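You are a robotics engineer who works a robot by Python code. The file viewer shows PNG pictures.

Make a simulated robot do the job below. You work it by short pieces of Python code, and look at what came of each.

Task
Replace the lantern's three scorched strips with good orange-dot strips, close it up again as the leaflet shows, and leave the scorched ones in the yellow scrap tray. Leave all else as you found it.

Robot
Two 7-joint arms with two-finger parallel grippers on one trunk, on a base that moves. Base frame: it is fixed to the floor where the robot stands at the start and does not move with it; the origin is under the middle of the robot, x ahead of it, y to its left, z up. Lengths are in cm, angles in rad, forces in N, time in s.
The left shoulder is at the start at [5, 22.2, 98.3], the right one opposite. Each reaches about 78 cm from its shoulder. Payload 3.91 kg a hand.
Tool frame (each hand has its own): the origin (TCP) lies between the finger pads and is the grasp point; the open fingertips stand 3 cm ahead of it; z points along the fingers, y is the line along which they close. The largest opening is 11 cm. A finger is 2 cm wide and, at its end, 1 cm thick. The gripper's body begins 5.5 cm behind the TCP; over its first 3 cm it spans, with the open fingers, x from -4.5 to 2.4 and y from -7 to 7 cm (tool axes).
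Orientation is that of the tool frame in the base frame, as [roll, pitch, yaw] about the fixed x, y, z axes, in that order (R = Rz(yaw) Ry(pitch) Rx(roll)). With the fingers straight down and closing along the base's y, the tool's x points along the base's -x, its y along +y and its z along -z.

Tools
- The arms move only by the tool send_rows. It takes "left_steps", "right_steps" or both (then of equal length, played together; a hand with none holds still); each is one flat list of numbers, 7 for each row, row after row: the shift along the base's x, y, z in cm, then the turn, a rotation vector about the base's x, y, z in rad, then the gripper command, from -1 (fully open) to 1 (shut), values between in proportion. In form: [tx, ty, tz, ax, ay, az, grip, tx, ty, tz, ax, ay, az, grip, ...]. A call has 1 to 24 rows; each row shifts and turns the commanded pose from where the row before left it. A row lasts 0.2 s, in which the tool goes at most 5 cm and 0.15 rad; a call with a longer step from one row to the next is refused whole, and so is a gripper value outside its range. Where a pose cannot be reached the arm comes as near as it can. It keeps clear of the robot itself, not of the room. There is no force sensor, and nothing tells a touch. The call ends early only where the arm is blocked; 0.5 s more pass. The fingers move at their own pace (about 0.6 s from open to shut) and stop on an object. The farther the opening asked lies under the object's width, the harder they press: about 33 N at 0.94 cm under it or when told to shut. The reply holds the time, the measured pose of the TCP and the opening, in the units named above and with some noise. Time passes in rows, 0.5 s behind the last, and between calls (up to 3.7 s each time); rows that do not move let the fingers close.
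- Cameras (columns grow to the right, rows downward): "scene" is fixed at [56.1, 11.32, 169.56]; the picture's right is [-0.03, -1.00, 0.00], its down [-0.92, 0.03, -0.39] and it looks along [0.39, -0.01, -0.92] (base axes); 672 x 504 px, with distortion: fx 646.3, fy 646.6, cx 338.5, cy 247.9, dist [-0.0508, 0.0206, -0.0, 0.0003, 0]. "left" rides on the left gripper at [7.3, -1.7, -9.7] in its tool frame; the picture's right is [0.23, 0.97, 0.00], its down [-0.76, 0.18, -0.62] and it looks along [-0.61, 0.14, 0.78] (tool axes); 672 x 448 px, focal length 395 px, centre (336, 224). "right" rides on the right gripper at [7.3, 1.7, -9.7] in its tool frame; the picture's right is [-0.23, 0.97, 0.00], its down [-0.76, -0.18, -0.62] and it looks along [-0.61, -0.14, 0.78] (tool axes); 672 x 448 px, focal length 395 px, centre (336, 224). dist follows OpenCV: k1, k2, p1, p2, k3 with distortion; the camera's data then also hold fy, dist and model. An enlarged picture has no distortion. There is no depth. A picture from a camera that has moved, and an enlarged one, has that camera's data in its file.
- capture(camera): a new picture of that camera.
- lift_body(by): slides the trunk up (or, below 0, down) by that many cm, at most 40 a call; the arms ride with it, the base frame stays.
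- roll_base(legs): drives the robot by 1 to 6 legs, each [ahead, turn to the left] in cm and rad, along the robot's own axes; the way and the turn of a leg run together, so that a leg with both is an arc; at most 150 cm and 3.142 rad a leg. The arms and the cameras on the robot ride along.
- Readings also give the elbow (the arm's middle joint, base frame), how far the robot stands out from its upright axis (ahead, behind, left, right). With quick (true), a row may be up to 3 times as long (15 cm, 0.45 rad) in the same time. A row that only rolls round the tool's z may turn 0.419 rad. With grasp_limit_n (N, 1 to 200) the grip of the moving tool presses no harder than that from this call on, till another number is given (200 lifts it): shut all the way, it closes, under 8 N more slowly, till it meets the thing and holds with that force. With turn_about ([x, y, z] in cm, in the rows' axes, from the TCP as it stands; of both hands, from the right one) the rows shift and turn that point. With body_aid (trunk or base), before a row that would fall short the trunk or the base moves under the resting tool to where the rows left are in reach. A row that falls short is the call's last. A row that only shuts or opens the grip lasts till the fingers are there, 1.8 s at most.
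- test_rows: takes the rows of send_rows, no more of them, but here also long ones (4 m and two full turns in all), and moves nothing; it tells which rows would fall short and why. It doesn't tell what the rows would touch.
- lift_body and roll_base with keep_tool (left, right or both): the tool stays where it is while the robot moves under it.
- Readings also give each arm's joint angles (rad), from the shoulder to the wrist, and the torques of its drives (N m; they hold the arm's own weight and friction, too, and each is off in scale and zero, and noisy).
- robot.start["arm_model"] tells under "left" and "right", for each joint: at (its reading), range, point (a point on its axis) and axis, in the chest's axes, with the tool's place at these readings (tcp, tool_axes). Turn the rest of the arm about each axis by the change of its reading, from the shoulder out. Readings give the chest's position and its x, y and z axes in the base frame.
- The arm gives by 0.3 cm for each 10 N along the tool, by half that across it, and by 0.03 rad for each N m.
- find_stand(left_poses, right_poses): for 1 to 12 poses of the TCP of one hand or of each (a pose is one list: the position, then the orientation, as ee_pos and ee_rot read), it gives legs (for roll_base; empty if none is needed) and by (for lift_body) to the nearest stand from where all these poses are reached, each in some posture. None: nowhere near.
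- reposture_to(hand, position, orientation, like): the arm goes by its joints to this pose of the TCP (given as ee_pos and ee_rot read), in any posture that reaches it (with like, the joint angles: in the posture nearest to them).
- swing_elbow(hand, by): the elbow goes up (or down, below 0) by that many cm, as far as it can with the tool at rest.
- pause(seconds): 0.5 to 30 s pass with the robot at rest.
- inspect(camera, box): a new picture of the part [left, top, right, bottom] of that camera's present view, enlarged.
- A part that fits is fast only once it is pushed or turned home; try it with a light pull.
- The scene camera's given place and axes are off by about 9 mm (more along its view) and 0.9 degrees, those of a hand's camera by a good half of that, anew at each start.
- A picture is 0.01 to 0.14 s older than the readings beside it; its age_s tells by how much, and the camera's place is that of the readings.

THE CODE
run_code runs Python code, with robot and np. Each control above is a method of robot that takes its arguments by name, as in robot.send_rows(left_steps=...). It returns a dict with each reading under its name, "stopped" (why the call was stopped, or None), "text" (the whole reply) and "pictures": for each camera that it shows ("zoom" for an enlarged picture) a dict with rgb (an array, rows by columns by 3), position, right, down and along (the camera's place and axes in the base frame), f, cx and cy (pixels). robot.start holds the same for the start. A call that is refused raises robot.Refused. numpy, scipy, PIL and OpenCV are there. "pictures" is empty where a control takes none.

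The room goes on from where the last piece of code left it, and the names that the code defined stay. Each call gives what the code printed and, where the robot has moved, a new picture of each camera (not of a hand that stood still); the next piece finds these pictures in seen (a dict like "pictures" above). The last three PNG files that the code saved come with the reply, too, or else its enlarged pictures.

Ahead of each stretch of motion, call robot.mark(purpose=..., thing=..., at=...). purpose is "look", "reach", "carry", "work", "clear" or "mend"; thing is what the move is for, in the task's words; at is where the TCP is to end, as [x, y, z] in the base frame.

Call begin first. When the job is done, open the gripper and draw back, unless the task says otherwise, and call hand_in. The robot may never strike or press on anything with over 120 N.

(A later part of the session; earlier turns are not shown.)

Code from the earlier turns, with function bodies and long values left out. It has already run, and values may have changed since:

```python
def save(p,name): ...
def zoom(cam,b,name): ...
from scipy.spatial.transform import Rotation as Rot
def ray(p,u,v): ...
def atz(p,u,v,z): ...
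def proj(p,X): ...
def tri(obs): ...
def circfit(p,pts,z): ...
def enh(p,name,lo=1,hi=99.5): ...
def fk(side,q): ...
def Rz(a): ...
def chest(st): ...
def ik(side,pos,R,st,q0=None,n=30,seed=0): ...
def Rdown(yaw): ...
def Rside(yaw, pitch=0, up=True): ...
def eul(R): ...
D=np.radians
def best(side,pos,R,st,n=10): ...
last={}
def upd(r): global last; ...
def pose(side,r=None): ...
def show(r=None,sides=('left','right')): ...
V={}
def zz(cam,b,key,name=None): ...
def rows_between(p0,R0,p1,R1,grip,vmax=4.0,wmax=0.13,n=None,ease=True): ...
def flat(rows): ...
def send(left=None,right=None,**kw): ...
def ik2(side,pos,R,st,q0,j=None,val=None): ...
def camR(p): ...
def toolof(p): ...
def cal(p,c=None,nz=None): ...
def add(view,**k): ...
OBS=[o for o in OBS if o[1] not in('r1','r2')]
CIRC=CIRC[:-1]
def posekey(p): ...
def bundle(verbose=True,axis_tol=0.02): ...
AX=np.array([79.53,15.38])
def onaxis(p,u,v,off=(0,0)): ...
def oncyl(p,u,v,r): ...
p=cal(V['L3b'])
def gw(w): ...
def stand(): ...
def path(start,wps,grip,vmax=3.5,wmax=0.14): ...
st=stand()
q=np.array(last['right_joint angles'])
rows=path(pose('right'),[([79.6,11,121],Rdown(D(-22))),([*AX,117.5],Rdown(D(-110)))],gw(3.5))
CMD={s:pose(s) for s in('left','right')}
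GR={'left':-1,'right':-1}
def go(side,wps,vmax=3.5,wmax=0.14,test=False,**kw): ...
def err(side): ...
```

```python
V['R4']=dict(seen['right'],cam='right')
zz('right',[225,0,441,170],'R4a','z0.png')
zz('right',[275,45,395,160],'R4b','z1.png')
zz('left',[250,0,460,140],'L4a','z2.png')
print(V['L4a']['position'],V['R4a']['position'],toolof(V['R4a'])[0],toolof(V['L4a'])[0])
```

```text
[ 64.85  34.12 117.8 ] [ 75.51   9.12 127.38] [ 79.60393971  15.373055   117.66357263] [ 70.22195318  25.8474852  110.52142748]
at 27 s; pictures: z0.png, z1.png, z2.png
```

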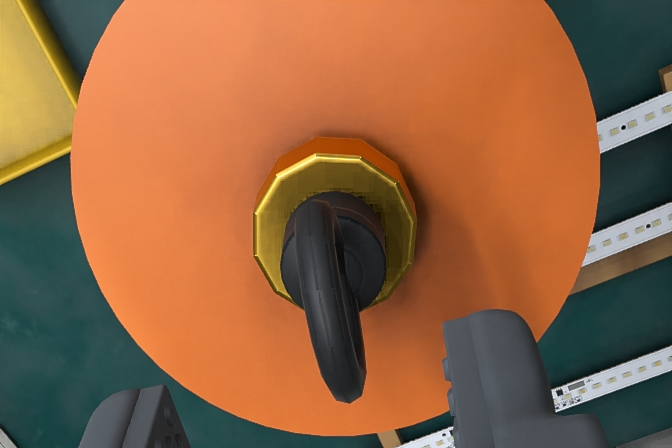

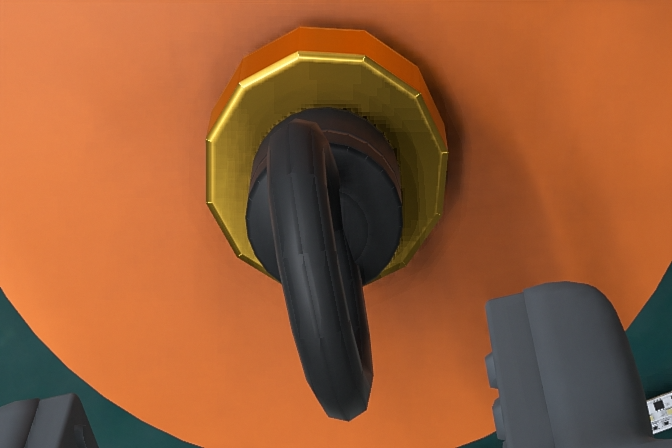

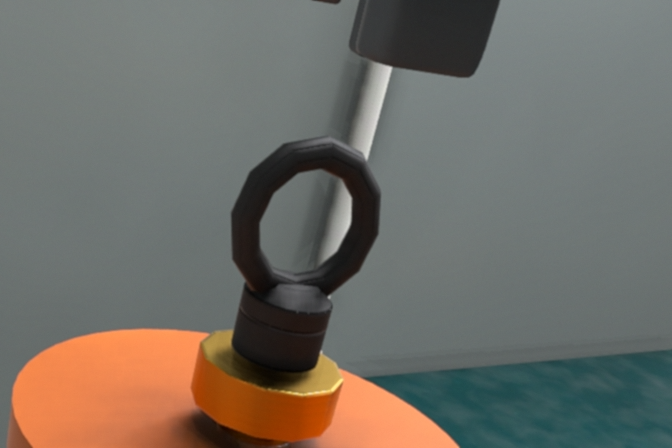

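```python
show()
CIRC+=[('R4a','lid',[(104,5),(80,90),(71,170),(95,275),(165,370),(260,424),(335,436),(420,424),(560,315),(590,230),(600,150),(585,75),(548,5)]),
       ('R4b','nut',[(207,140),(241,81),(300,51),(366,56),(421,94),(447,152),(443,214),(207,203),(239,257)])]
PT,CC,NZ=bundle(axis_tol=0.04)
print(NZ[posekey(V['R4a'])].round(3),NZ[posekey(V['L3a'])].round(3))
p=cal(V['R4b']);print(circfit(p,CIRC[-1][2],CC['nut'][2]))
```

```text
left [70.0, 25.77, 110.44] [-17.9 -90.  151. ] w 11.0 q [0.227, 0.363, -0.063, 2.25, -1.897, 0.942, -0.452] elb [36.82, 43.92, 90.59] tq [8.59, 2.24, 2.47, 4.61, 0.24, -0.91, -0.02]
right [79.71, 15.35, 117.61] [ 179.9   -0.1 -110.1] w 3.48 q [2.173, -0.024, -2.082, 0.853, -0.794, 1.634, 2.784] elb [59.95, -5.52, 133.4] tq [10.96, 3.25, 2.29, -3.33, -0.05, -0.01, -0.02]
t 27.5 base [27.49, 10.85, 0.127] chest [27.81, 10.35, 117.26] out [58.2, 29.3, 38.8, 29.3]
res ('Rf2', 'f', array([0.3, 3.2]))
res ('Lf2', 'f', array([1.1, 3.3]))
res ('Sfl', 'f', array([5.8, 9.3]))
res ('pt', 'lid', array([ 0.2, -0.8,  2.8,  0.3, -3.1, -3.2, -0.2,  3.6,  1.3, -0.5, -0. , -0.2]))
res ('R4a', 'lid', array([13.8,  0.6, -0.1, -0.6, -0.9, -0.3, -0.1,  1.4,  2.4, -2.9,  0.2,  0.3, -0.1]))
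scene [-0.27  0.59  0.07] [0.33 0.45 0.13]
left [-0.17 -0.   -0.76] [ 0.39  0.26 -0.41]
right [0.44 0.19 0.82] [-0.07 -0.56  0.16]
c1 [62.38  5.11 67.75] [0.08 0.06 0.16]
c2 [61.53  0.23 67.75] [0.08 0.07 0.16]
c3 [60.67 -4.69 67.75] [0.08 0.07 0.16]
c4 [59.79 -9.61 67.75] [0.08 0.07 0.16]
knob [71.79 18.23 69.9 ] [0.11 0.08 0.24]
mbl [82.88  3.95 66.52] [0.13 0.09 0.16]
mbr [ 79.47 -15.59  66.52] [0.11 0.09 0.16]
mfl [60.43  7.94 66.52] [0.08 0.06 0.16]
mfr [ 57.04 -11.66  66.51] [0.08 0.07 0.16]
hous [79.46 15.33 75.29  5.  ] [0.08 0.07 0.18 0.03]
lid [ 79.46  15.32 106.9    4.96] [0.07 0.06 0.09 0.03]
nut [ 79.47  15.33 108.52   1.48] [0.07 0.06 0.08 0.01]
finger [0.97 5.53 3.  ] cost 36.666951997954996 241
[-0.018  0.058  0.042 -0.001 -0.    -0.   ] [ 0.068  0.006 -0.023 -0.     0.002 -0.   ]
(array([79.4 , 15.27,  1.48]), np.float64(0.01))
at 27 s; pictures: none, as the robot has not moved
```

```python
AX=CC['nut'][:2].copy()
HR=CMD['right'][0][:2]+[-0.17,-0.08]   # commanded xy of the right hand over the axis
ZR=CMD['right'][0][2]-117.66           # commanded minus true height
print(HR,ZR)
go('right',[([*HR,113.15+ZR],Rdown(D(-109)))],vmax=1.6)
send(right=[[0,0,0,0,0,0,1]]);GR['right']=1;err('right')
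zz('left',[250,0,460,200],'L5a','z0.png')
robot.mark(purpose='work',thing='lantern ring',at=[*AX,113.2])
go('right',[([*HR,113.15+ZR],Rdown(D(-89)))],wmax=0.09)
zz('left',[250,0,460,200],'L5b','z1.png')
zz('scene',[235,310,375,440],'S5','z2.png');
```

```text
[79.36 15.3 ] -0.1599999999999966
right at [ 79.25  15.29 112.88] err [-0.11 -0.01 -0.11] [-0.08  0.12  0.31] w 3.48 q [2.136, 0.023, -2.101, 1.005, -0.827, 1.508, 2.826] elb [60.85, -6.51, 132.71] tq [11.66, 3.44, 2.81, -3.08, -0.08, 0.04, -0.05]
right at [ 79.3   15.31 113.21] err [-0.06  0.01  0.22] [ 0.07  0.01 -0.09] w 0.56 q [2.138, 0.023, -2.101, 1.002, -0.827, 1.51, 2.826] elb [60.85, -6.51, 132.71] tq [10.78, 2.82, 2.23, -2.34, 0.0, 0.06, -0.08]
right at [ 79.28  15.29 113.21] err [-0.08 -0.01  0.22] [ 0.18 -0.26 -0.04] w 0.56 q [2.117, 0.042, -2.049, 1.012, -0.881, 1.524, 2.503] elb [61.03, -7.14, 132.0] tq [10.23, 2.85, 2.43, -1.91, -0.06, 0.1, -0.08]
at 30 s; pictures: scene, right, left, z0.png, z1.png, z2.png
```

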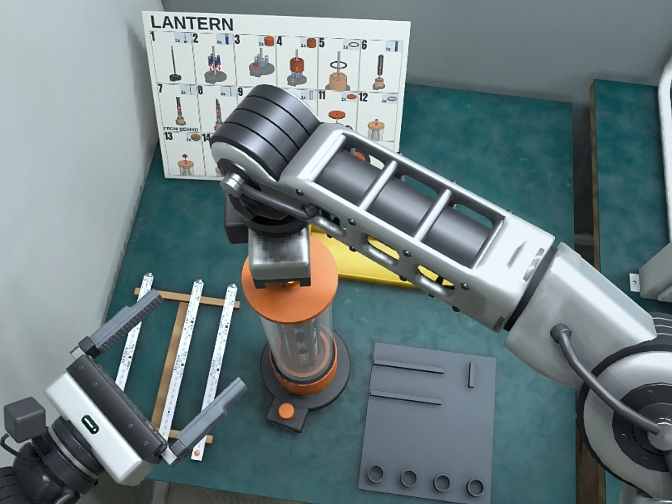

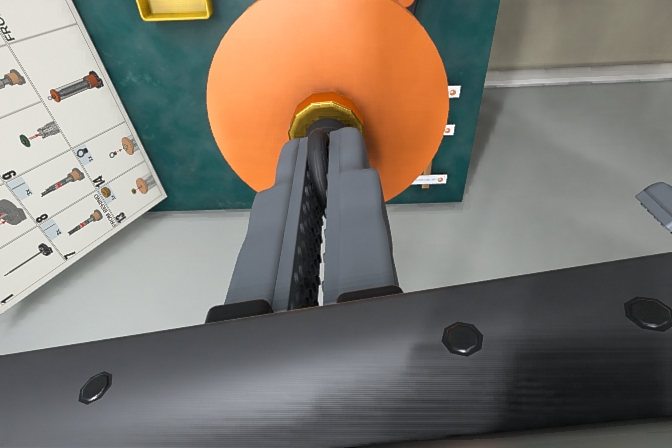

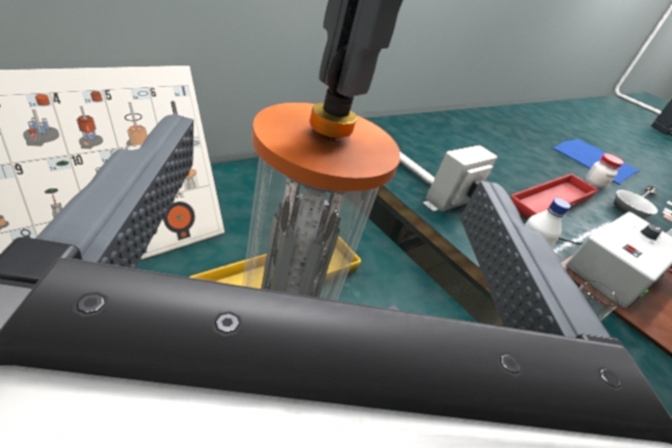

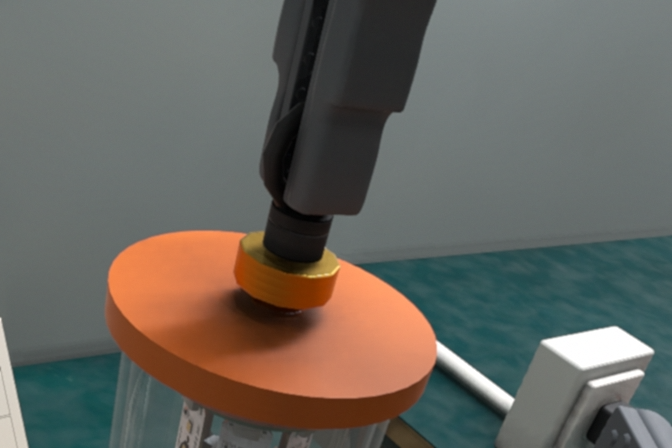

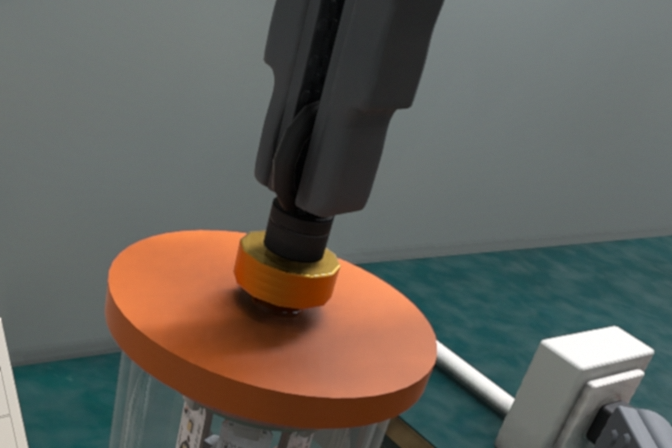

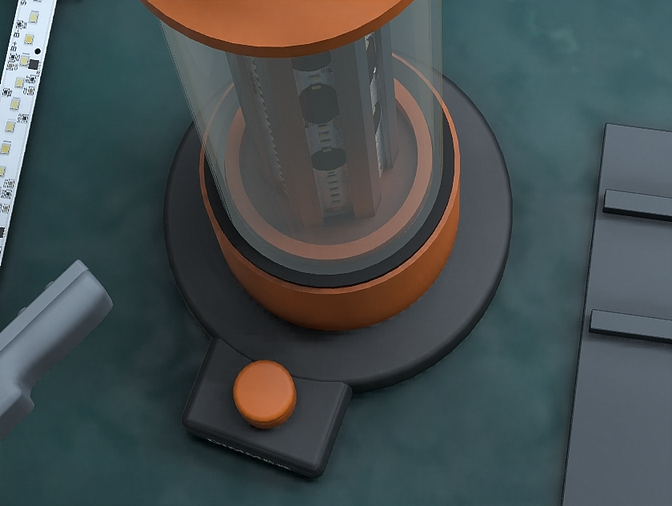

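```python
def roll(side,deg,dz=0.0,step=0.3):
    n=int(np.ceil(abs(D(deg))/step));g=GR[side]
    rows=[[0,0,dz/n,0,0,D(deg)/n,g]]*n
    r=send(**{side:rows});p,R=CMD[side];CMD[side]=(p+[0,0,dz],Rz(D(deg))@R);err(side);return r
def yawof(R): return np.degrees(np.arctan2(R[1,0],R[0,0]))
zz('left',[295,70,385,145],'L6a','z0.png')
roll('right',160,0.0)
zz('left',[295,70,385,145],'L6b','z1.png');
```

```text
right at [ 79.51  15.3  113.18] err [0.15 0.   0.19] [ 0.22 -0.23 -0.18] w 0.55 q [1.972, 0.091, -1.754, 1.005, -1.157, 1.662, -0.213] elb [63.0, -8.46, 128.56] tq [10.54, 2.47, 2.61, -0.85, -0.13, 0.32, -0.03]
at 32 s; pictures: scene, right, left, z0.png, z1.png
```

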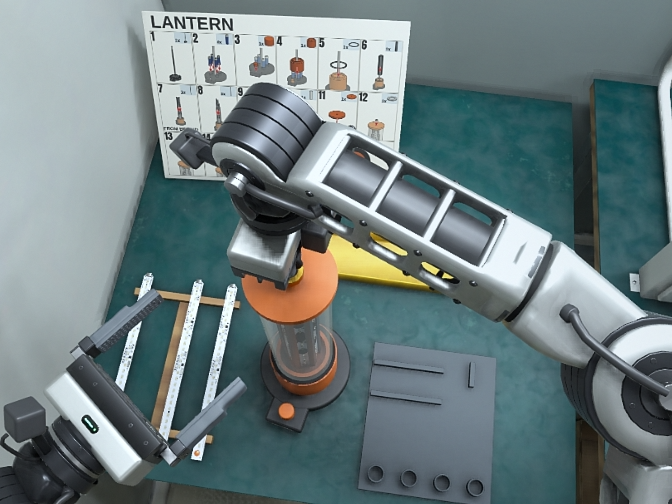

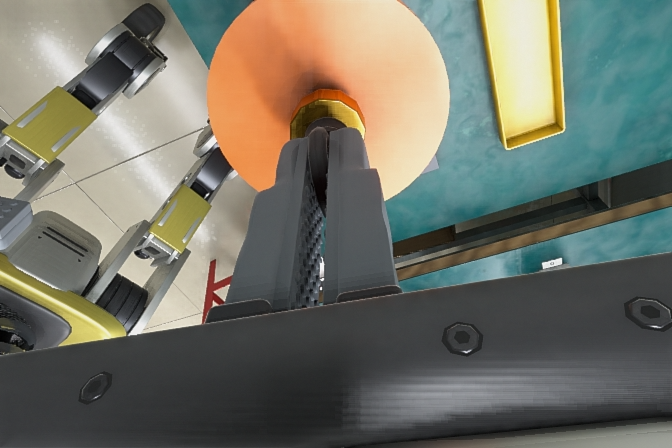

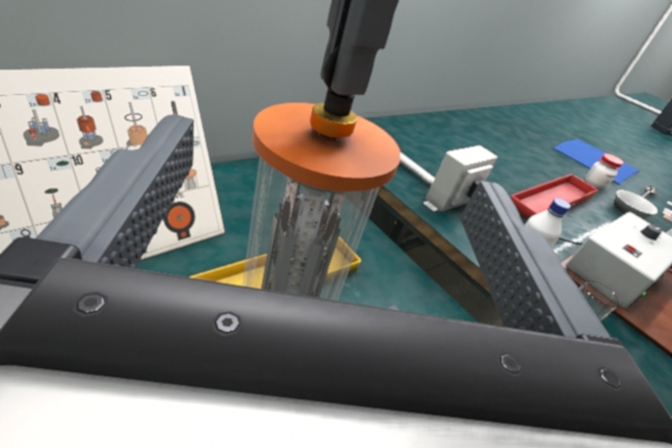

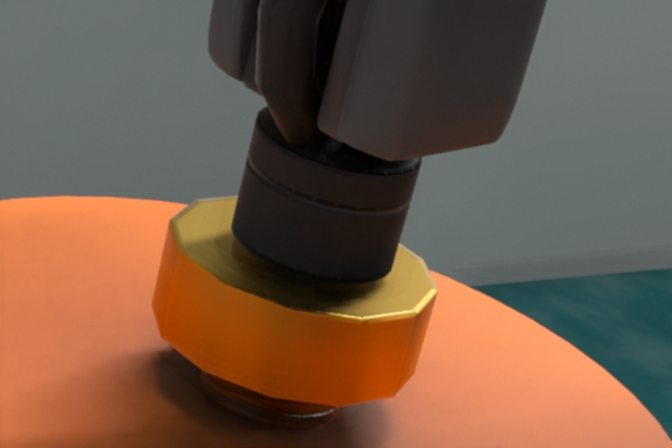

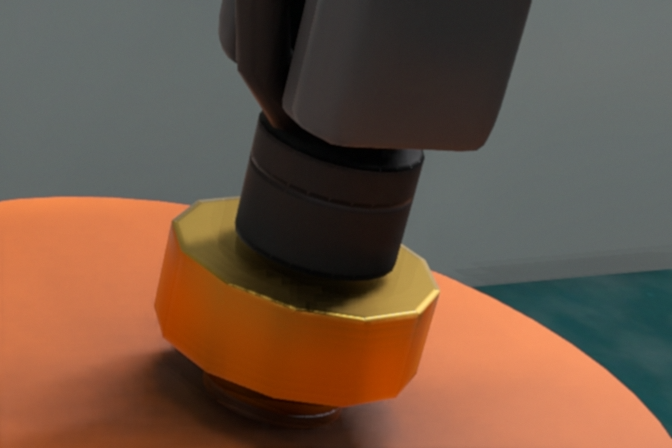

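```python
def shift(side,d,vmax=1.0,**kw):
    p,R=CMD[side];return go(side,[(p+np.array(d,float),R)],vmax=vmax,**kw)
shift('right',[0,0,0.4],vmax=0.15)
zz('left',[295,70,385,145],'L7','z0.png');
```

```text
right at [ 79.48  15.32 113.36] err [ 0.12  0.02 -0.03] [ 0.3  -0.2   0.39] w 0.55 q [1.972, 0.087, -1.752, 0.997, -1.155, 1.667, -0.225] elb [63.05, -8.33, 128.47] tq [11.69, 2.94, 3.17, -1.82, -0.08, 0.32, -0.08]
at 33 s; pictures: scene, z0.png
```

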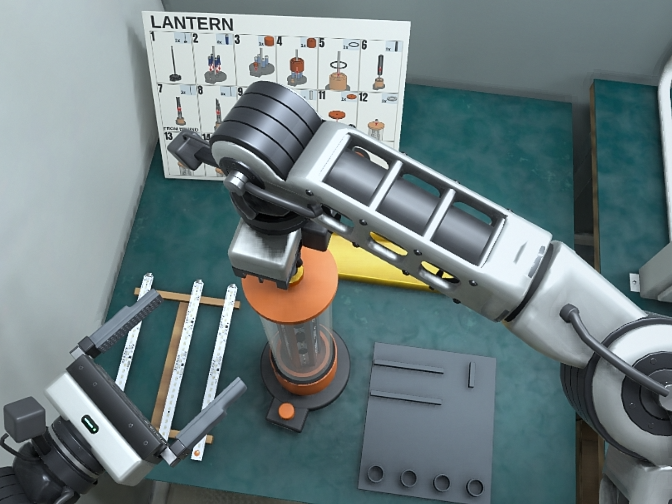

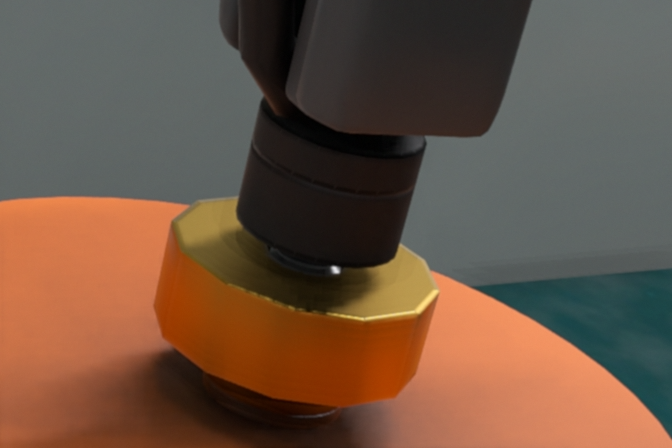

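```python
shift('right',[0,0,0.6],vmax=0.2)
zz('left',[295,70,385,145],'L8','z0.png');
```

```text
right at [ 79.55  15.32 113.97] err [ 0.19  0.02 -0.02] [ 0.17 -0.02  0.22] w 0.55 q [1.981, 0.079, -1.747, 0.977, -1.152, 1.681, -0.232] elb [62.87, -8.01, 129.03] tq [12.41, 1.73, 3.28, -1.88, -0.09, 0.07, -0.02]
at 34 s; pictures: scene, right, z0.png
```

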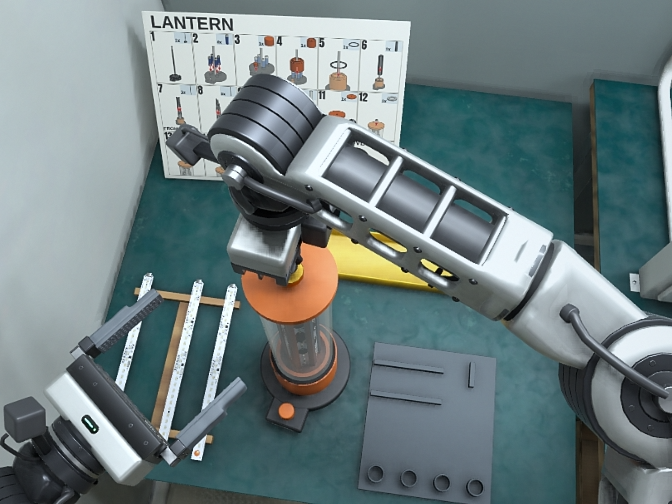

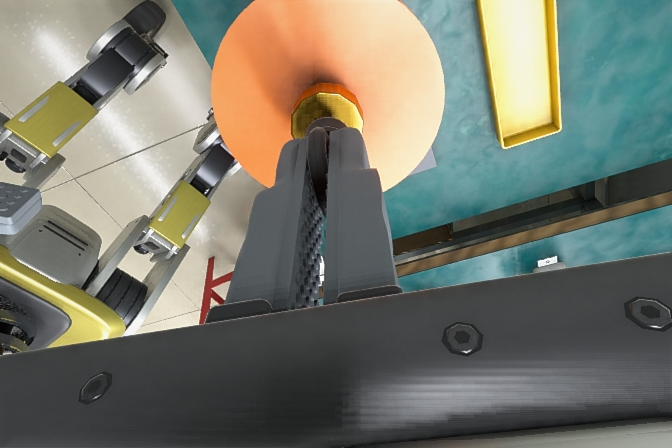

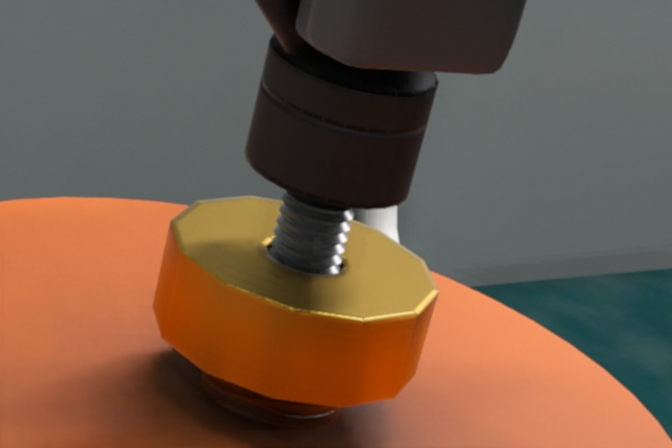

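```python
p=cal(V['Smat'])
U=np.array([np.cos(D(-10)),np.sin(D(-10)),0]);W=np.array([-U[1],U[0],0])
for n,uv in dict(nl=(179,187),nr=(381,213),fl=(189,97),fr=(388,123),s1=(459,163),s2=(478,93)).items():
    X=atz(p,*uv,67.3);print(n,X.round(1),((X-PT['c1'])@U).round(1),((X-PT['c1'])@W).round(1))
print(CMD['right'][0],toolof(dict(seen['right'],cam='right'))[0])
robot.mark(purpose='carry',thing='lantern ring',at=[*PT['c4'][:2],71.3])
Rr_=CMD['right'][1]
wps=[([*HR,116.0],Rr_),([76,9,118],Rr_),([68,-3,112],Rdown(D(75))),([61,-9,92],Rdown(D(80))),([*PT['c4'][:2],75],Rdown(D(80)))]
shift('right',[0,0,1.2],vmax=0.5)
zz('left',[295,60,385,145],'L9','z0.png')
go('right',wps,test=True);
```

```text
nl [74.2  5.1 67.3] 11.6 2.1
nr [72.4 -5.8 67.3] 11.7 -9.0
fl [79.1  4.3 67.3] 16.6 2.1
fr [77.3 -6.6 67.3] 16.7 -9.0
s1 [ 74.9 -10.3  67.3] 15.0 -13.0
s2 [ 78.8 -11.8  67.3] 19.1 -13.9
[ 79.36  15.3  113.99] [ 79.49156393  15.35043937 114.03639809]
right at [ 79.48  15.26 115.23] err [ 0.12 -0.04  0.04] [ 0.17 -0.02  0.22] w 0.55 q [1.997, 0.068, -1.738, 0.944, -1.145, 1.709, -0.246] elb [62.17, -7.61, 129.29] tq [12.03, 1.48, 3.33, -1.79, -0.11, 0.07, -0.01]
21 every row is in reach
at 35 s; pictures: scene, right, z0.png
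```

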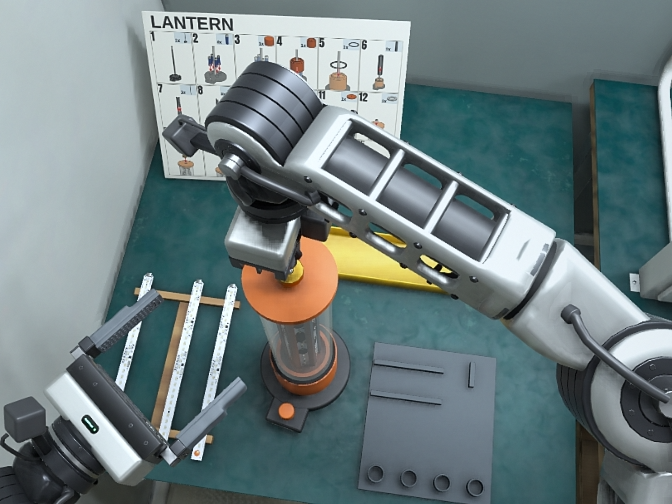

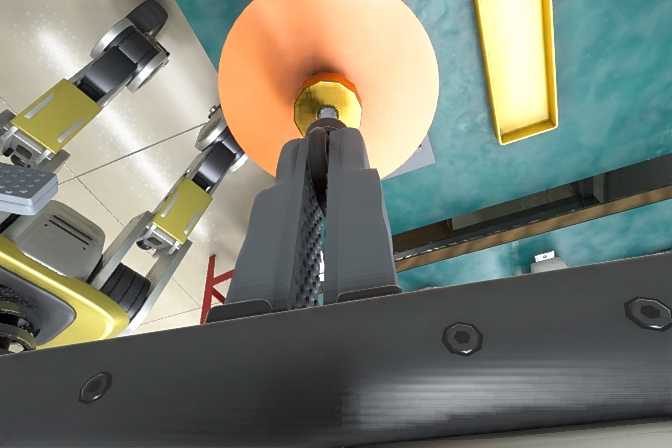

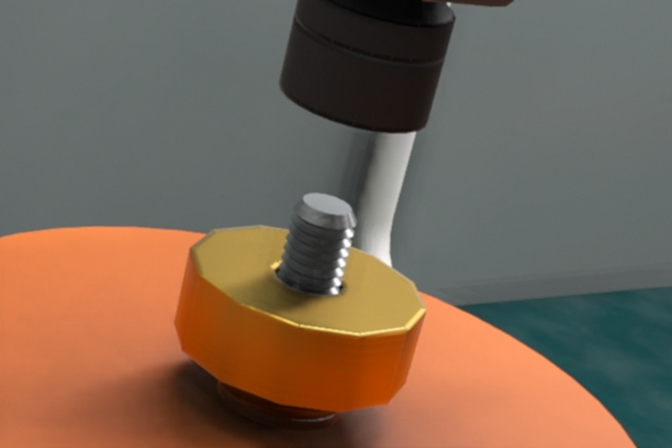

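```python
print(onaxis(cal(V['L9']),327,203))
go('right',wps);
zz('right',[250,50,400,160],'R10','z0.png');
```

```text
(np.float64(109.46), 0.11)
right at [59.89 -9.56 74.93] err [ 0.1   0.05 -0.07] [-0.06 -0.02 -0.07] w 0.55 q [1.3, 0.967, -2.161, 2.051, -2.173, 0.969, 0.056] elb [55.52, -32.25, 111.35] tq [7.15, 2.45, 3.17, 2.54, -0.07, 0.16, 0.0]
at 40 s; pictures: scene, right, left, z0.png
```

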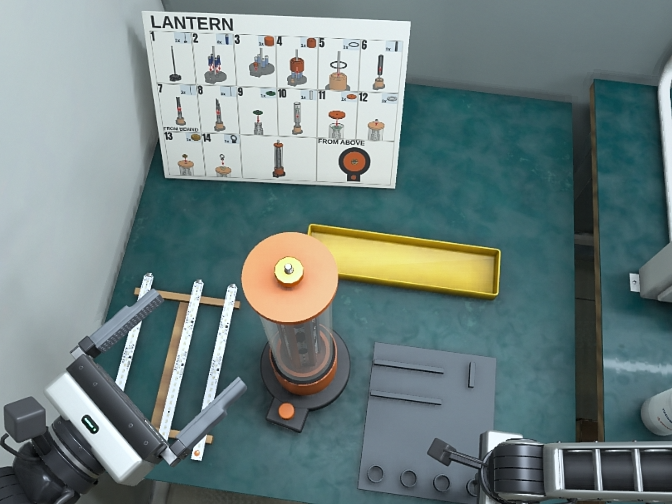

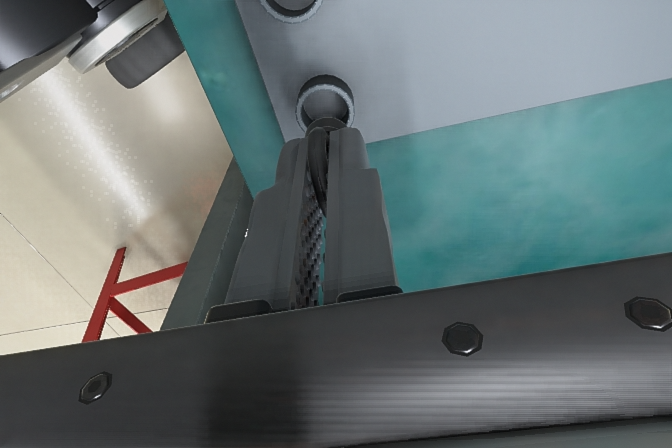

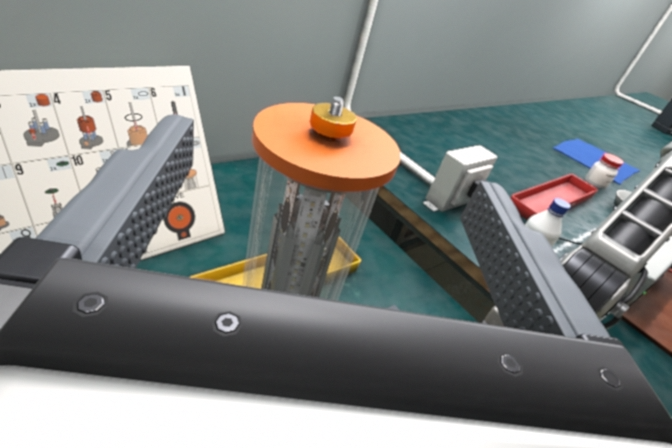

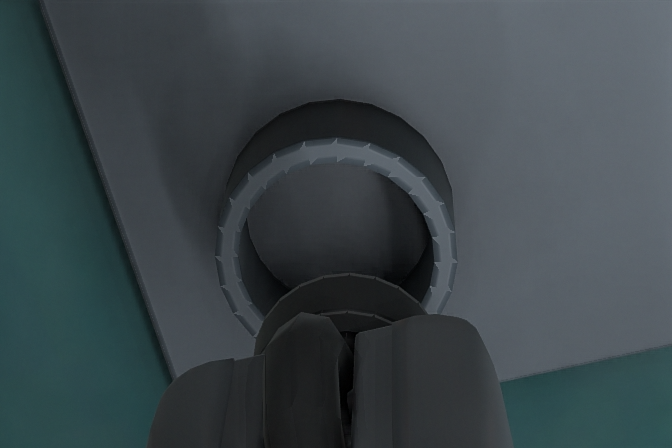

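```python
p=cal(V['R10']);t,R=toolof(V['R10']);print(t)
outer=[(217,250),(228,196),(272,153),(335,138),(398,156),(441,204),(457,262),(449,295),(230,310)]
for z in(67.5,67.75,68): print(z,circfit(p,outer,z),circfit(p,[(236,250),(250,205),(305,164),(365,165),(425,211),(439,262)],z))
print('foot of cup',circfit(p,[(237,160),(275,117),(335,99),(395,115),(437,155),(452,195)],66.52))
print('boss',circfit(p,[(257,345),(275,303),(310,279),(350,273),(390,283),(420,305)],t[2]-4.52))
c=circfit(p,outer,67.75)[0];u,v=proj(p,[c[0],c[1],67.75]);OBS.append(('R10','c4',u,v))
PT,CC,NZ=bundle(axis_tol=0.04)
```

```text
[60.03619487 -9.52302995 75.01728075]
67.5 (array([59.74, -9.69,  1.31]), np.float64(0.03)) (array([59.75, -9.72,  1.1 ]), np.float64(0.01))
67.75 (array([59.79, -9.6 ,  1.29]), np.float64(0.03)) (array([59.8 , -9.63,  1.09]), np.float64(0.01))
68 (array([59.84, -9.51,  1.27]), np.float64(0.03)) (array([59.85, -9.53,  1.07]), np.float64(0.01))
foot of cup (array([59.8 , -9.61,  1.29]), np.float64(0.01))
boss (array([60.05, -9.5 ,  0.85]), np.float64(0.01))
res ('Rf2', 'f', array([0.3, 3.2]))
res ('Lf2', 'f', array([1.1, 3.3]))
res ('Sfl', 'f', array([5.8, 9.3]))
res ('pt', 'lid', array([ 0.2, -0.8,  2.8,  0.3, -3.1, -3.2, -0.2,  3.6,  1.3, -0.5, -0. , -0.2]))
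res ('R4a', 'lid', array([13.8,  0.6, -0.1, -0.6, -0.9, -0.3, -0.1,  1.4,  2.4, -2.9,  0.2,  0.3, -0.1]))
scene [-0.28  0.59  0.07] [0.32 0.45 0.13]
left [-0.17 -0.   -0.76] [ 0.39  0.26 -0.41]
right [0.44 0.19 0.82] [-0.07 -0.56  0.16]
c1 [62.38  5.12 67.75] [0.07 0.05 0.13]
c2 [61.53  0.23 67.75] [0.07 0.06 0.13]
c3 [60.67 -4.69 67.75] [0.06 0.06 0.13]
c4 [59.79 -9.6  67.75] [0.06 0.06 0.13]
knob [71.79 18.23 69.9 ] [0.11 0.07 0.23]
mbl [82.88  3.95 66.52] [0.12 0.09 0.14]
mbr [ 79.47 -15.59  66.52] [0.09 0.08 0.14]
mfl [60.43  7.94 66.52] [0.07 0.06 0.14]
mfr [ 57.04 -11.66  66.51] [0.06 0.06 0.14]
hous [79.46 15.33 75.29  5.  ] [0.07 0.06 0.18 0.03]
lid [ 79.46  15.32 106.9    4.96] [0.07 0.06 0.09 0.02]
nut [ 79.47  15.33 108.52   1.48] [0.07 0.06 0.08 0.01]
finger [0.97 5.53 3.  ] cost 36.668054611159505 249
at 40 s; pictures: none, as the robot has not moved
```

```python
p=cal(V['R4b']);an=[]
for uv in CIRC[-1][2]:
    X=atz(p,*uv,108.52);an.append(np.degrees(np.arctan2(X[1]-15.27,X[0]-79.40)))
print(np.round(np.array(an)%30,1))
p0,R0_=CMD['right']
go('right',[(p0+[-0.25,-0.11,-2.2],R0_)],vmax=1.2)
go('right',[(p0+[-0.25,-0.11,-3.98],R0_)],vmax=0.6)
zz('right',[250,50,400,160],'R11','z0.png');EYE_CMD=CMD['right'];print(toolof(V['R11'])[0])
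```

```text
[8.9 7.4 7.6 8.  7.7 8.3 8.9 8.7 8.9]
right at [59.66 -9.86 72.75] err [ 0.12 -0.14 -0.05] [-0.05  0.04 -0.19] w 0.55 q [1.241, 0.939, -2.164, 1.993, -2.213, 0.929, 0.072] elb [55.92, -31.65, 110.03] tq [7.14, 2.34, 2.5, 2.4, -0.13, 0.02, 0.02]
right at [59.55 -9.65 71.58] err [0.01 0.07 0.56] [-0.32  0.15 -0.13] w 0.55 q [1.21, 0.915, -2.161, 1.955, -2.225, 0.909, 0.075] elb [55.73, -31.34, 109.27] tq [4.74, 1.71, 1.57, 1.14, -0.23, -0.53, 0.05]
[59.64252382 -9.65987862 71.61686213]
at 41 s; pictures: scene, right, left, z0.png
```

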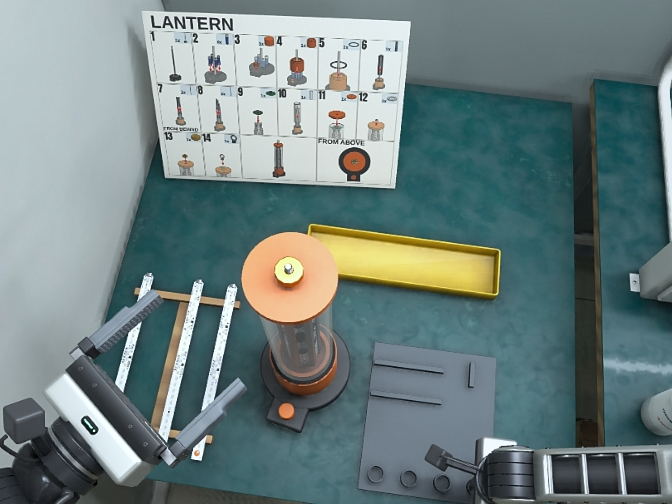

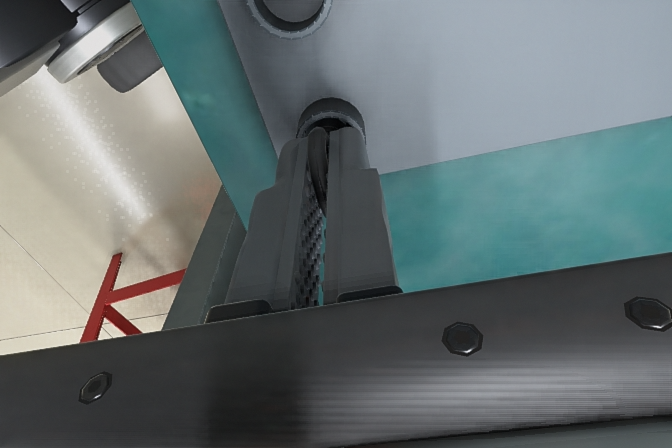

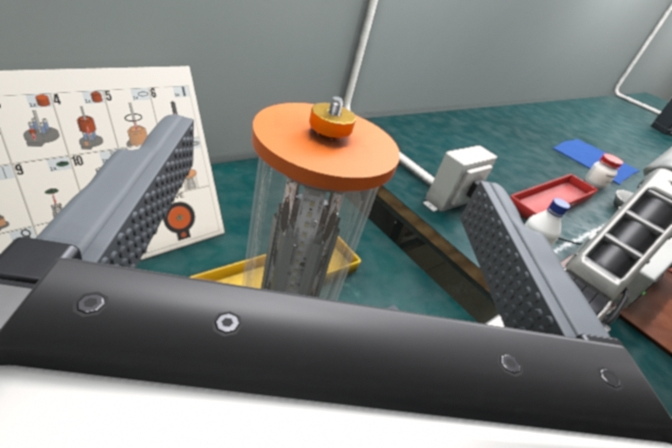

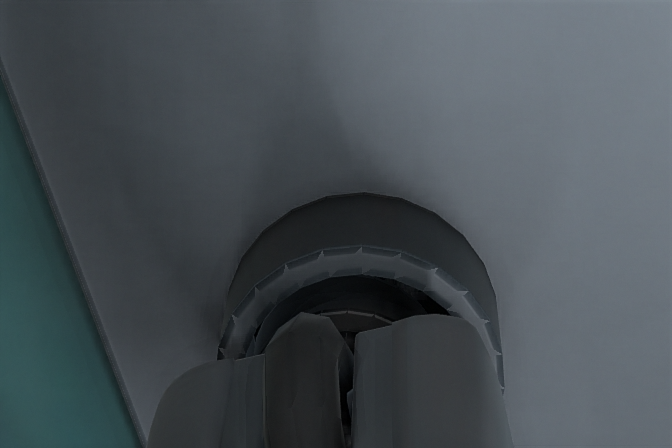

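```python
robot.mark(purpose='clear',thing='lantern ring',at=[59.8,-9.6,78])
def grip(side,g,**kw):
    GR[side]=g;r=send(**{side:[[0,0,0,0,0,0,g]]},**kw);err(side);return r
p0,R0_=CMD['right']
send(right=[[0,0,.28,0,0,0,1],[0,0,.28,0,0,0,1],[0,0,0,0,0,0,gw(2.5)]]);CMD['right']=(p0+[0,0,.56],R0_);GR['right']=gw(2.5);err('right')
EYE_CMD=CMD['right'];zz('right',[250,50,400,160],'R12','z0.png');print(toolof(V['R12'])[0])
p0,R0_=CMD['right']
robot.mark(purpose='reach',thing='lantern nut',at=[*AX,110.4])
go('right',[(p0+[0,0,5],R0_),([63,-7,95],Rdown(D(30)),gw(4.6)),([70,1,113],Rdown(D(-35))),([76,10,117],Rdown(D(-75))),([*HR,115.0],Rdown(D(-96.8)))],vmax=4.5);
zz('right',[255,30,405,160],'R13','z1.png');
```

```text
right at [59.56 -9.66 71.57] err [ 0.02  0.06 -0.01] [ 0.15  0.18 -0.01] w 2.55 q [1.21, 0.923, -2.161, 1.958, -2.227, 0.902, 0.07] elb [55.65, -31.28, 109.14] tq [6.36, 3.24, 2.7, 2.53, -0.11, 0.03, 0.01]
[59.65886397 -9.74184901 71.7331743 ]
right at [ 79.43  15.45 114.93] err [ 0.07  0.15 -0.07] [-0.03 -0.26 -0.03] w 4.63 q [2.009, 0.061, -1.77, 0.949, -1.122, 1.693, 2.688] elb [62.55, -7.56, 129.8] tq [11.7, 2.15, 3.11, -1.77, -0.09, 0.0, 0.02]
at 48 s; pictures: scene, right, z0.png, z1.png
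```

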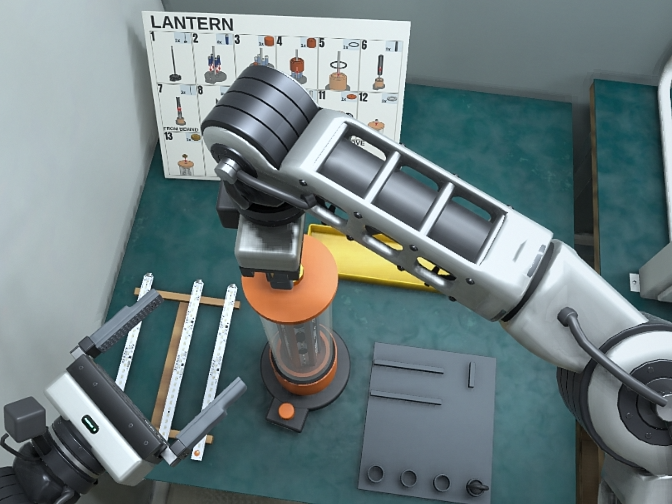

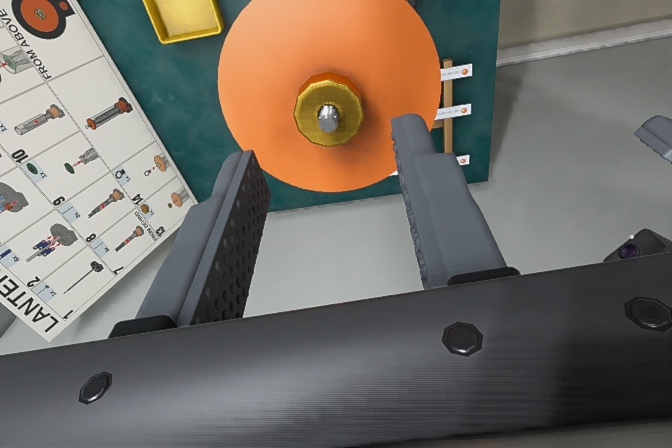

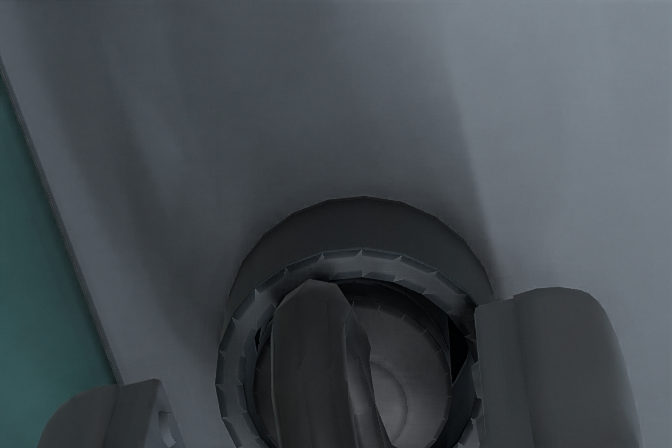

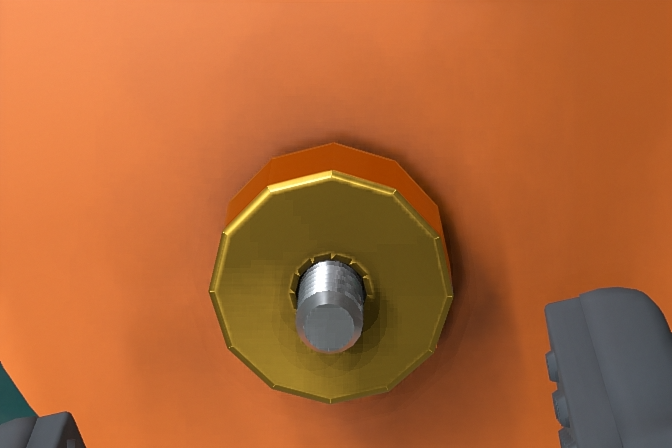

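```python
zz('scene',[450,465,505,504],'S13','z0.png')
p=cal(V['R13']);t,R=toolof(V['R13'])
nutpts=[(332,170),(397,189),(441,237),(453,296),(436,349),(389,390),(331,404),(273,389),(228,347),(209,292),(222,233),(267,186)]
for z in(108.3,108.52,108.7): print(z,circfit(p,nutpts,z))
print(t,atz(p,329,328,109.46))
```

```text
108.3 (array([79.41, 15.44,  1.5 ]), np.float64(0.01))
108.52 (array([79.37, 15.35,  1.48]), np.float64(0.01))
108.7 (array([79.34, 15.28,  1.46]), np.float64(0.01))
[ 79.35619568  15.47012413 115.02724898] [ 79.37462814  15.36804083 109.46      ]
at 48 s; pictures: z0.png
```

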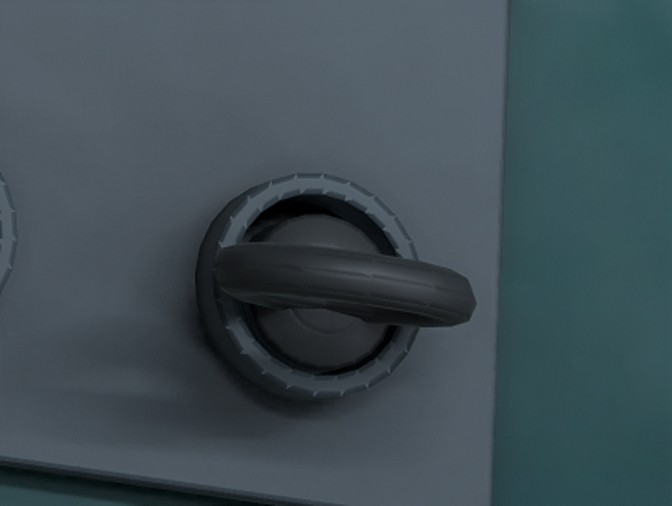

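```python
def ease(side,d,n,R1=None,tail=0,**kw):
    p,R=CMD[side];R1=R if R1 is None else R1
    rv=Rot.from_matrix(R1@R.T).as_rotvec();s=np.diff(0.5-0.5*np.cos(np.linspace(0,np.pi,n+1)))
    rows=[[*(np.array(d,float)*k),*(rv*k),GR[side]] for k in s]+[[0]*6+[GR[side]]]*tail
    r=send(**{side:rows},**kw);CMD[side]=(p+np.array(d,float),R1);err(side);return r
ease('right',[0.02,-0.06,-4.65],6)
grip('right',1)
zz('left',[295,70,385,145],'L14a','z0.png')
robot.mark(purpose='work',thing='lantern nut',at=[*AX,110.4])
roll('right',25,0.0,0.15)
zz('scene',[235,310,375,440],'S14','z1.png')
zz('left',[295,70,385,145],'L14b','z2.png');
```

```text
right at [ 79.35  15.24 110.29] err [-0.03  0.   -0.06] [-0.04 -0.32  0.08] w 4.63 q [1.946, 0.101, -1.801, 1.059, -1.161, 1.595, 2.733] elb [63.32, -8.62, 127.88] tq [11.97, 2.47, 3.3, -1.38, -0.1, 0.04, 0.0]
right at [ 79.34  15.24 110.27] err [-0.04  0.   -0.08] [-0.04 -0.32  0.08] w 2.81 q [1.946, 0.101, -1.801, 1.059, -1.161, 1.595, 2.731] elb [63.32, -8.62, 127.88] tq [12.01, 2.1, 3.74, -1.47, -0.14, -0.02, -0.03]
right at [ 79.35  15.24 110.28] err [-0.03  0.   -0.07] [ 0.14 -0.23  0.07] w 2.71 q [1.923, 0.11, -1.759, 1.061, -1.197, 1.614, 2.304] elb [63.16, -8.71, 127.18] tq [12.09, 3.36, 3.06, -1.68, -0.27, 0.56, -0.08]
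at 52 s; pictures: scene, right, left, z0.png, z1.png, z2.png
```

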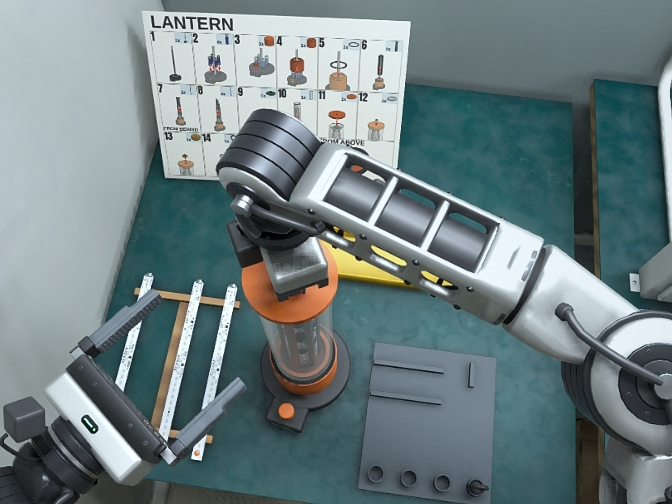

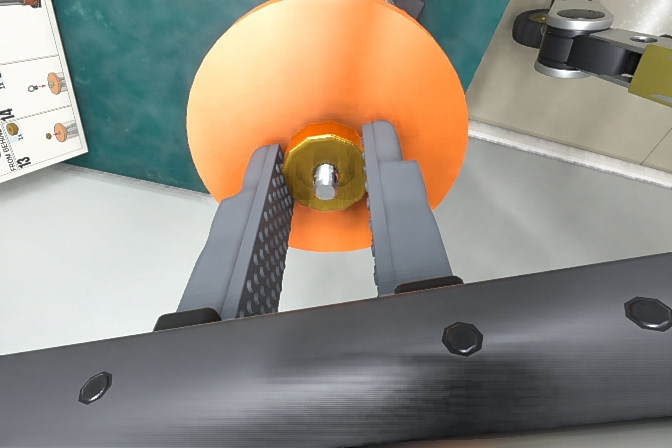

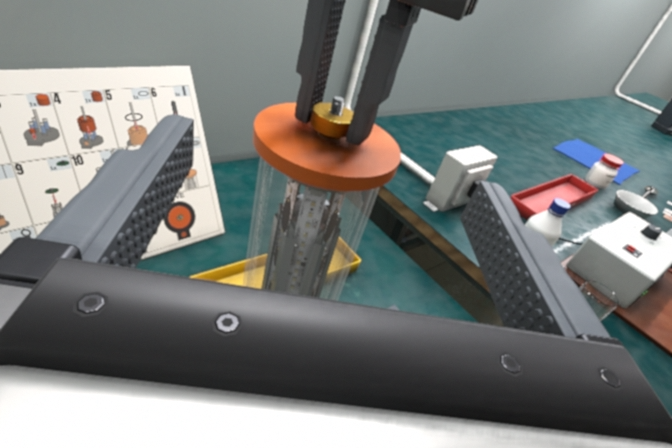

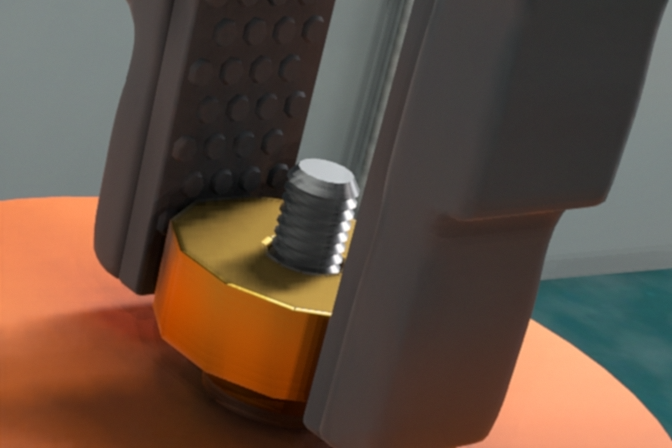

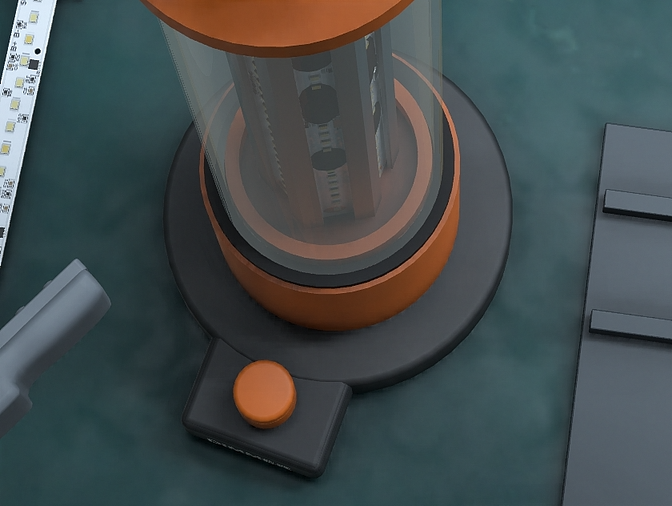

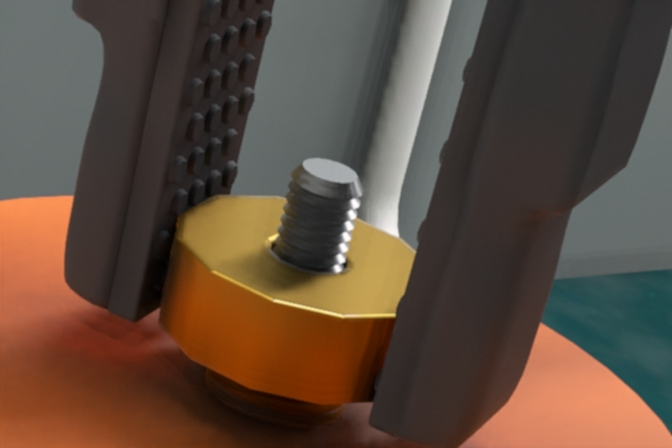

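```python
ease('right',[0,0,0.35],3)
zz('left',[295,70,385,145],'L15','z0.png');
```

```text
right at [ 79.35  15.24 110.28] err [-0.03  0.   -0.42] [ 0.17 -0.34  0.35] w 2.71 q [1.925, 0.11, -1.758, 1.065, -1.197, 1.614, 2.304] elb [63.16, -8.71, 127.18] tq [14.47, 4.08, 4.13, -2.1, -0.21, 0.59, -0.07]
at 53 s; pictures: scene, left, z0.png
```

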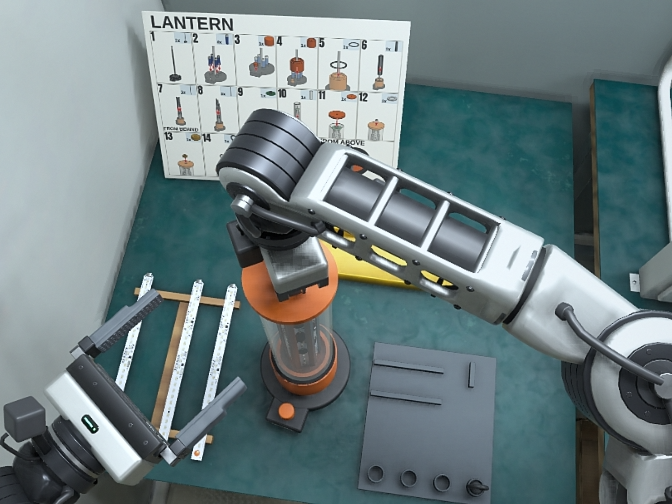

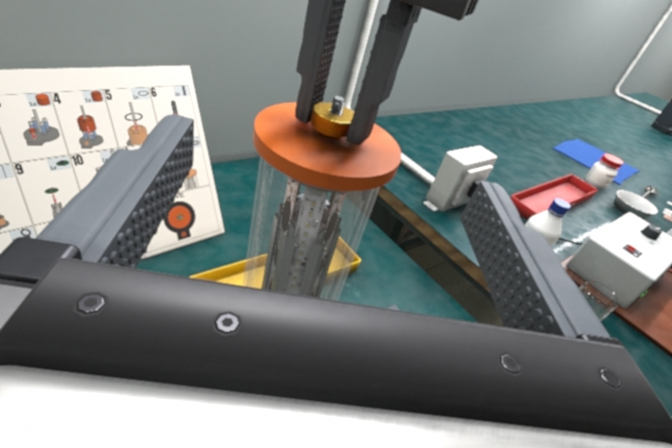

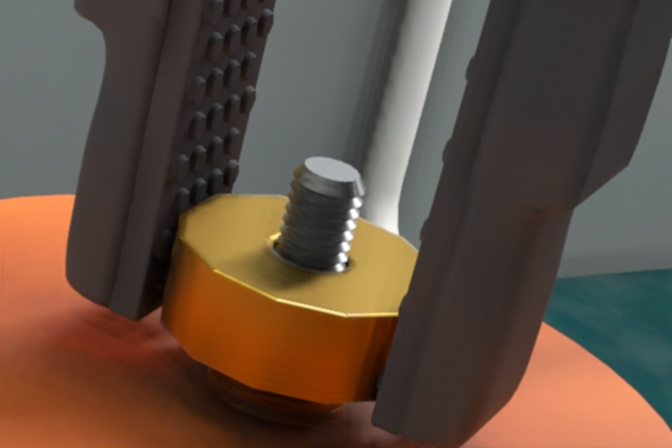

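```python
for k in range(3):
    roll('right',55,0.0,0.25)
    zz('left',[295,70,385,145],'L16',f'z{k}.png')
    if last['right_ee_pos'][2]>110.5: break
print(yawof(CMD['right'][1]))
```

```text
right at [ 79.37  15.24 110.3 ] err [-0.01  0.   -0.4 ] [ 0.32 -0.04  0.01] w 2.71 q [1.88, 0.119, -1.677, 1.061, -1.267, 1.655, 1.36] elb [63.74, -9.14, 126.59] tq [15.17, 4.12, 4.69, -2.46, -0.34, 0.49, -0.05]
right at [ 79.38  15.26 110.32] err [ 0.    0.02 -0.38] [0.26 0.28 0.19] w 2.71 q [1.843, 0.117, -1.609, 1.051, -1.326, 1.696, 0.401] elb [64.0, -8.68, 125.08] tq [14.22, 3.45, 4.51, -1.88, -0.32, 0.63, -0.02]
right at [ 79.39  15.26 110.34] err [ 0.01  0.02 -0.36] [0.09 0.38 0.08] w 2.7 q [1.813, 0.112, -1.555, 1.044, -1.375, 1.73, -0.553] elb [64.22, -8.98, 124.31] tq [14.53, 3.51, 4.49, -2.11, -0.48, 0.31, -0.04]
93.20000000000002
at 56 s; pictures: scene, right, left, z0.png, z1.png, z2.png
```

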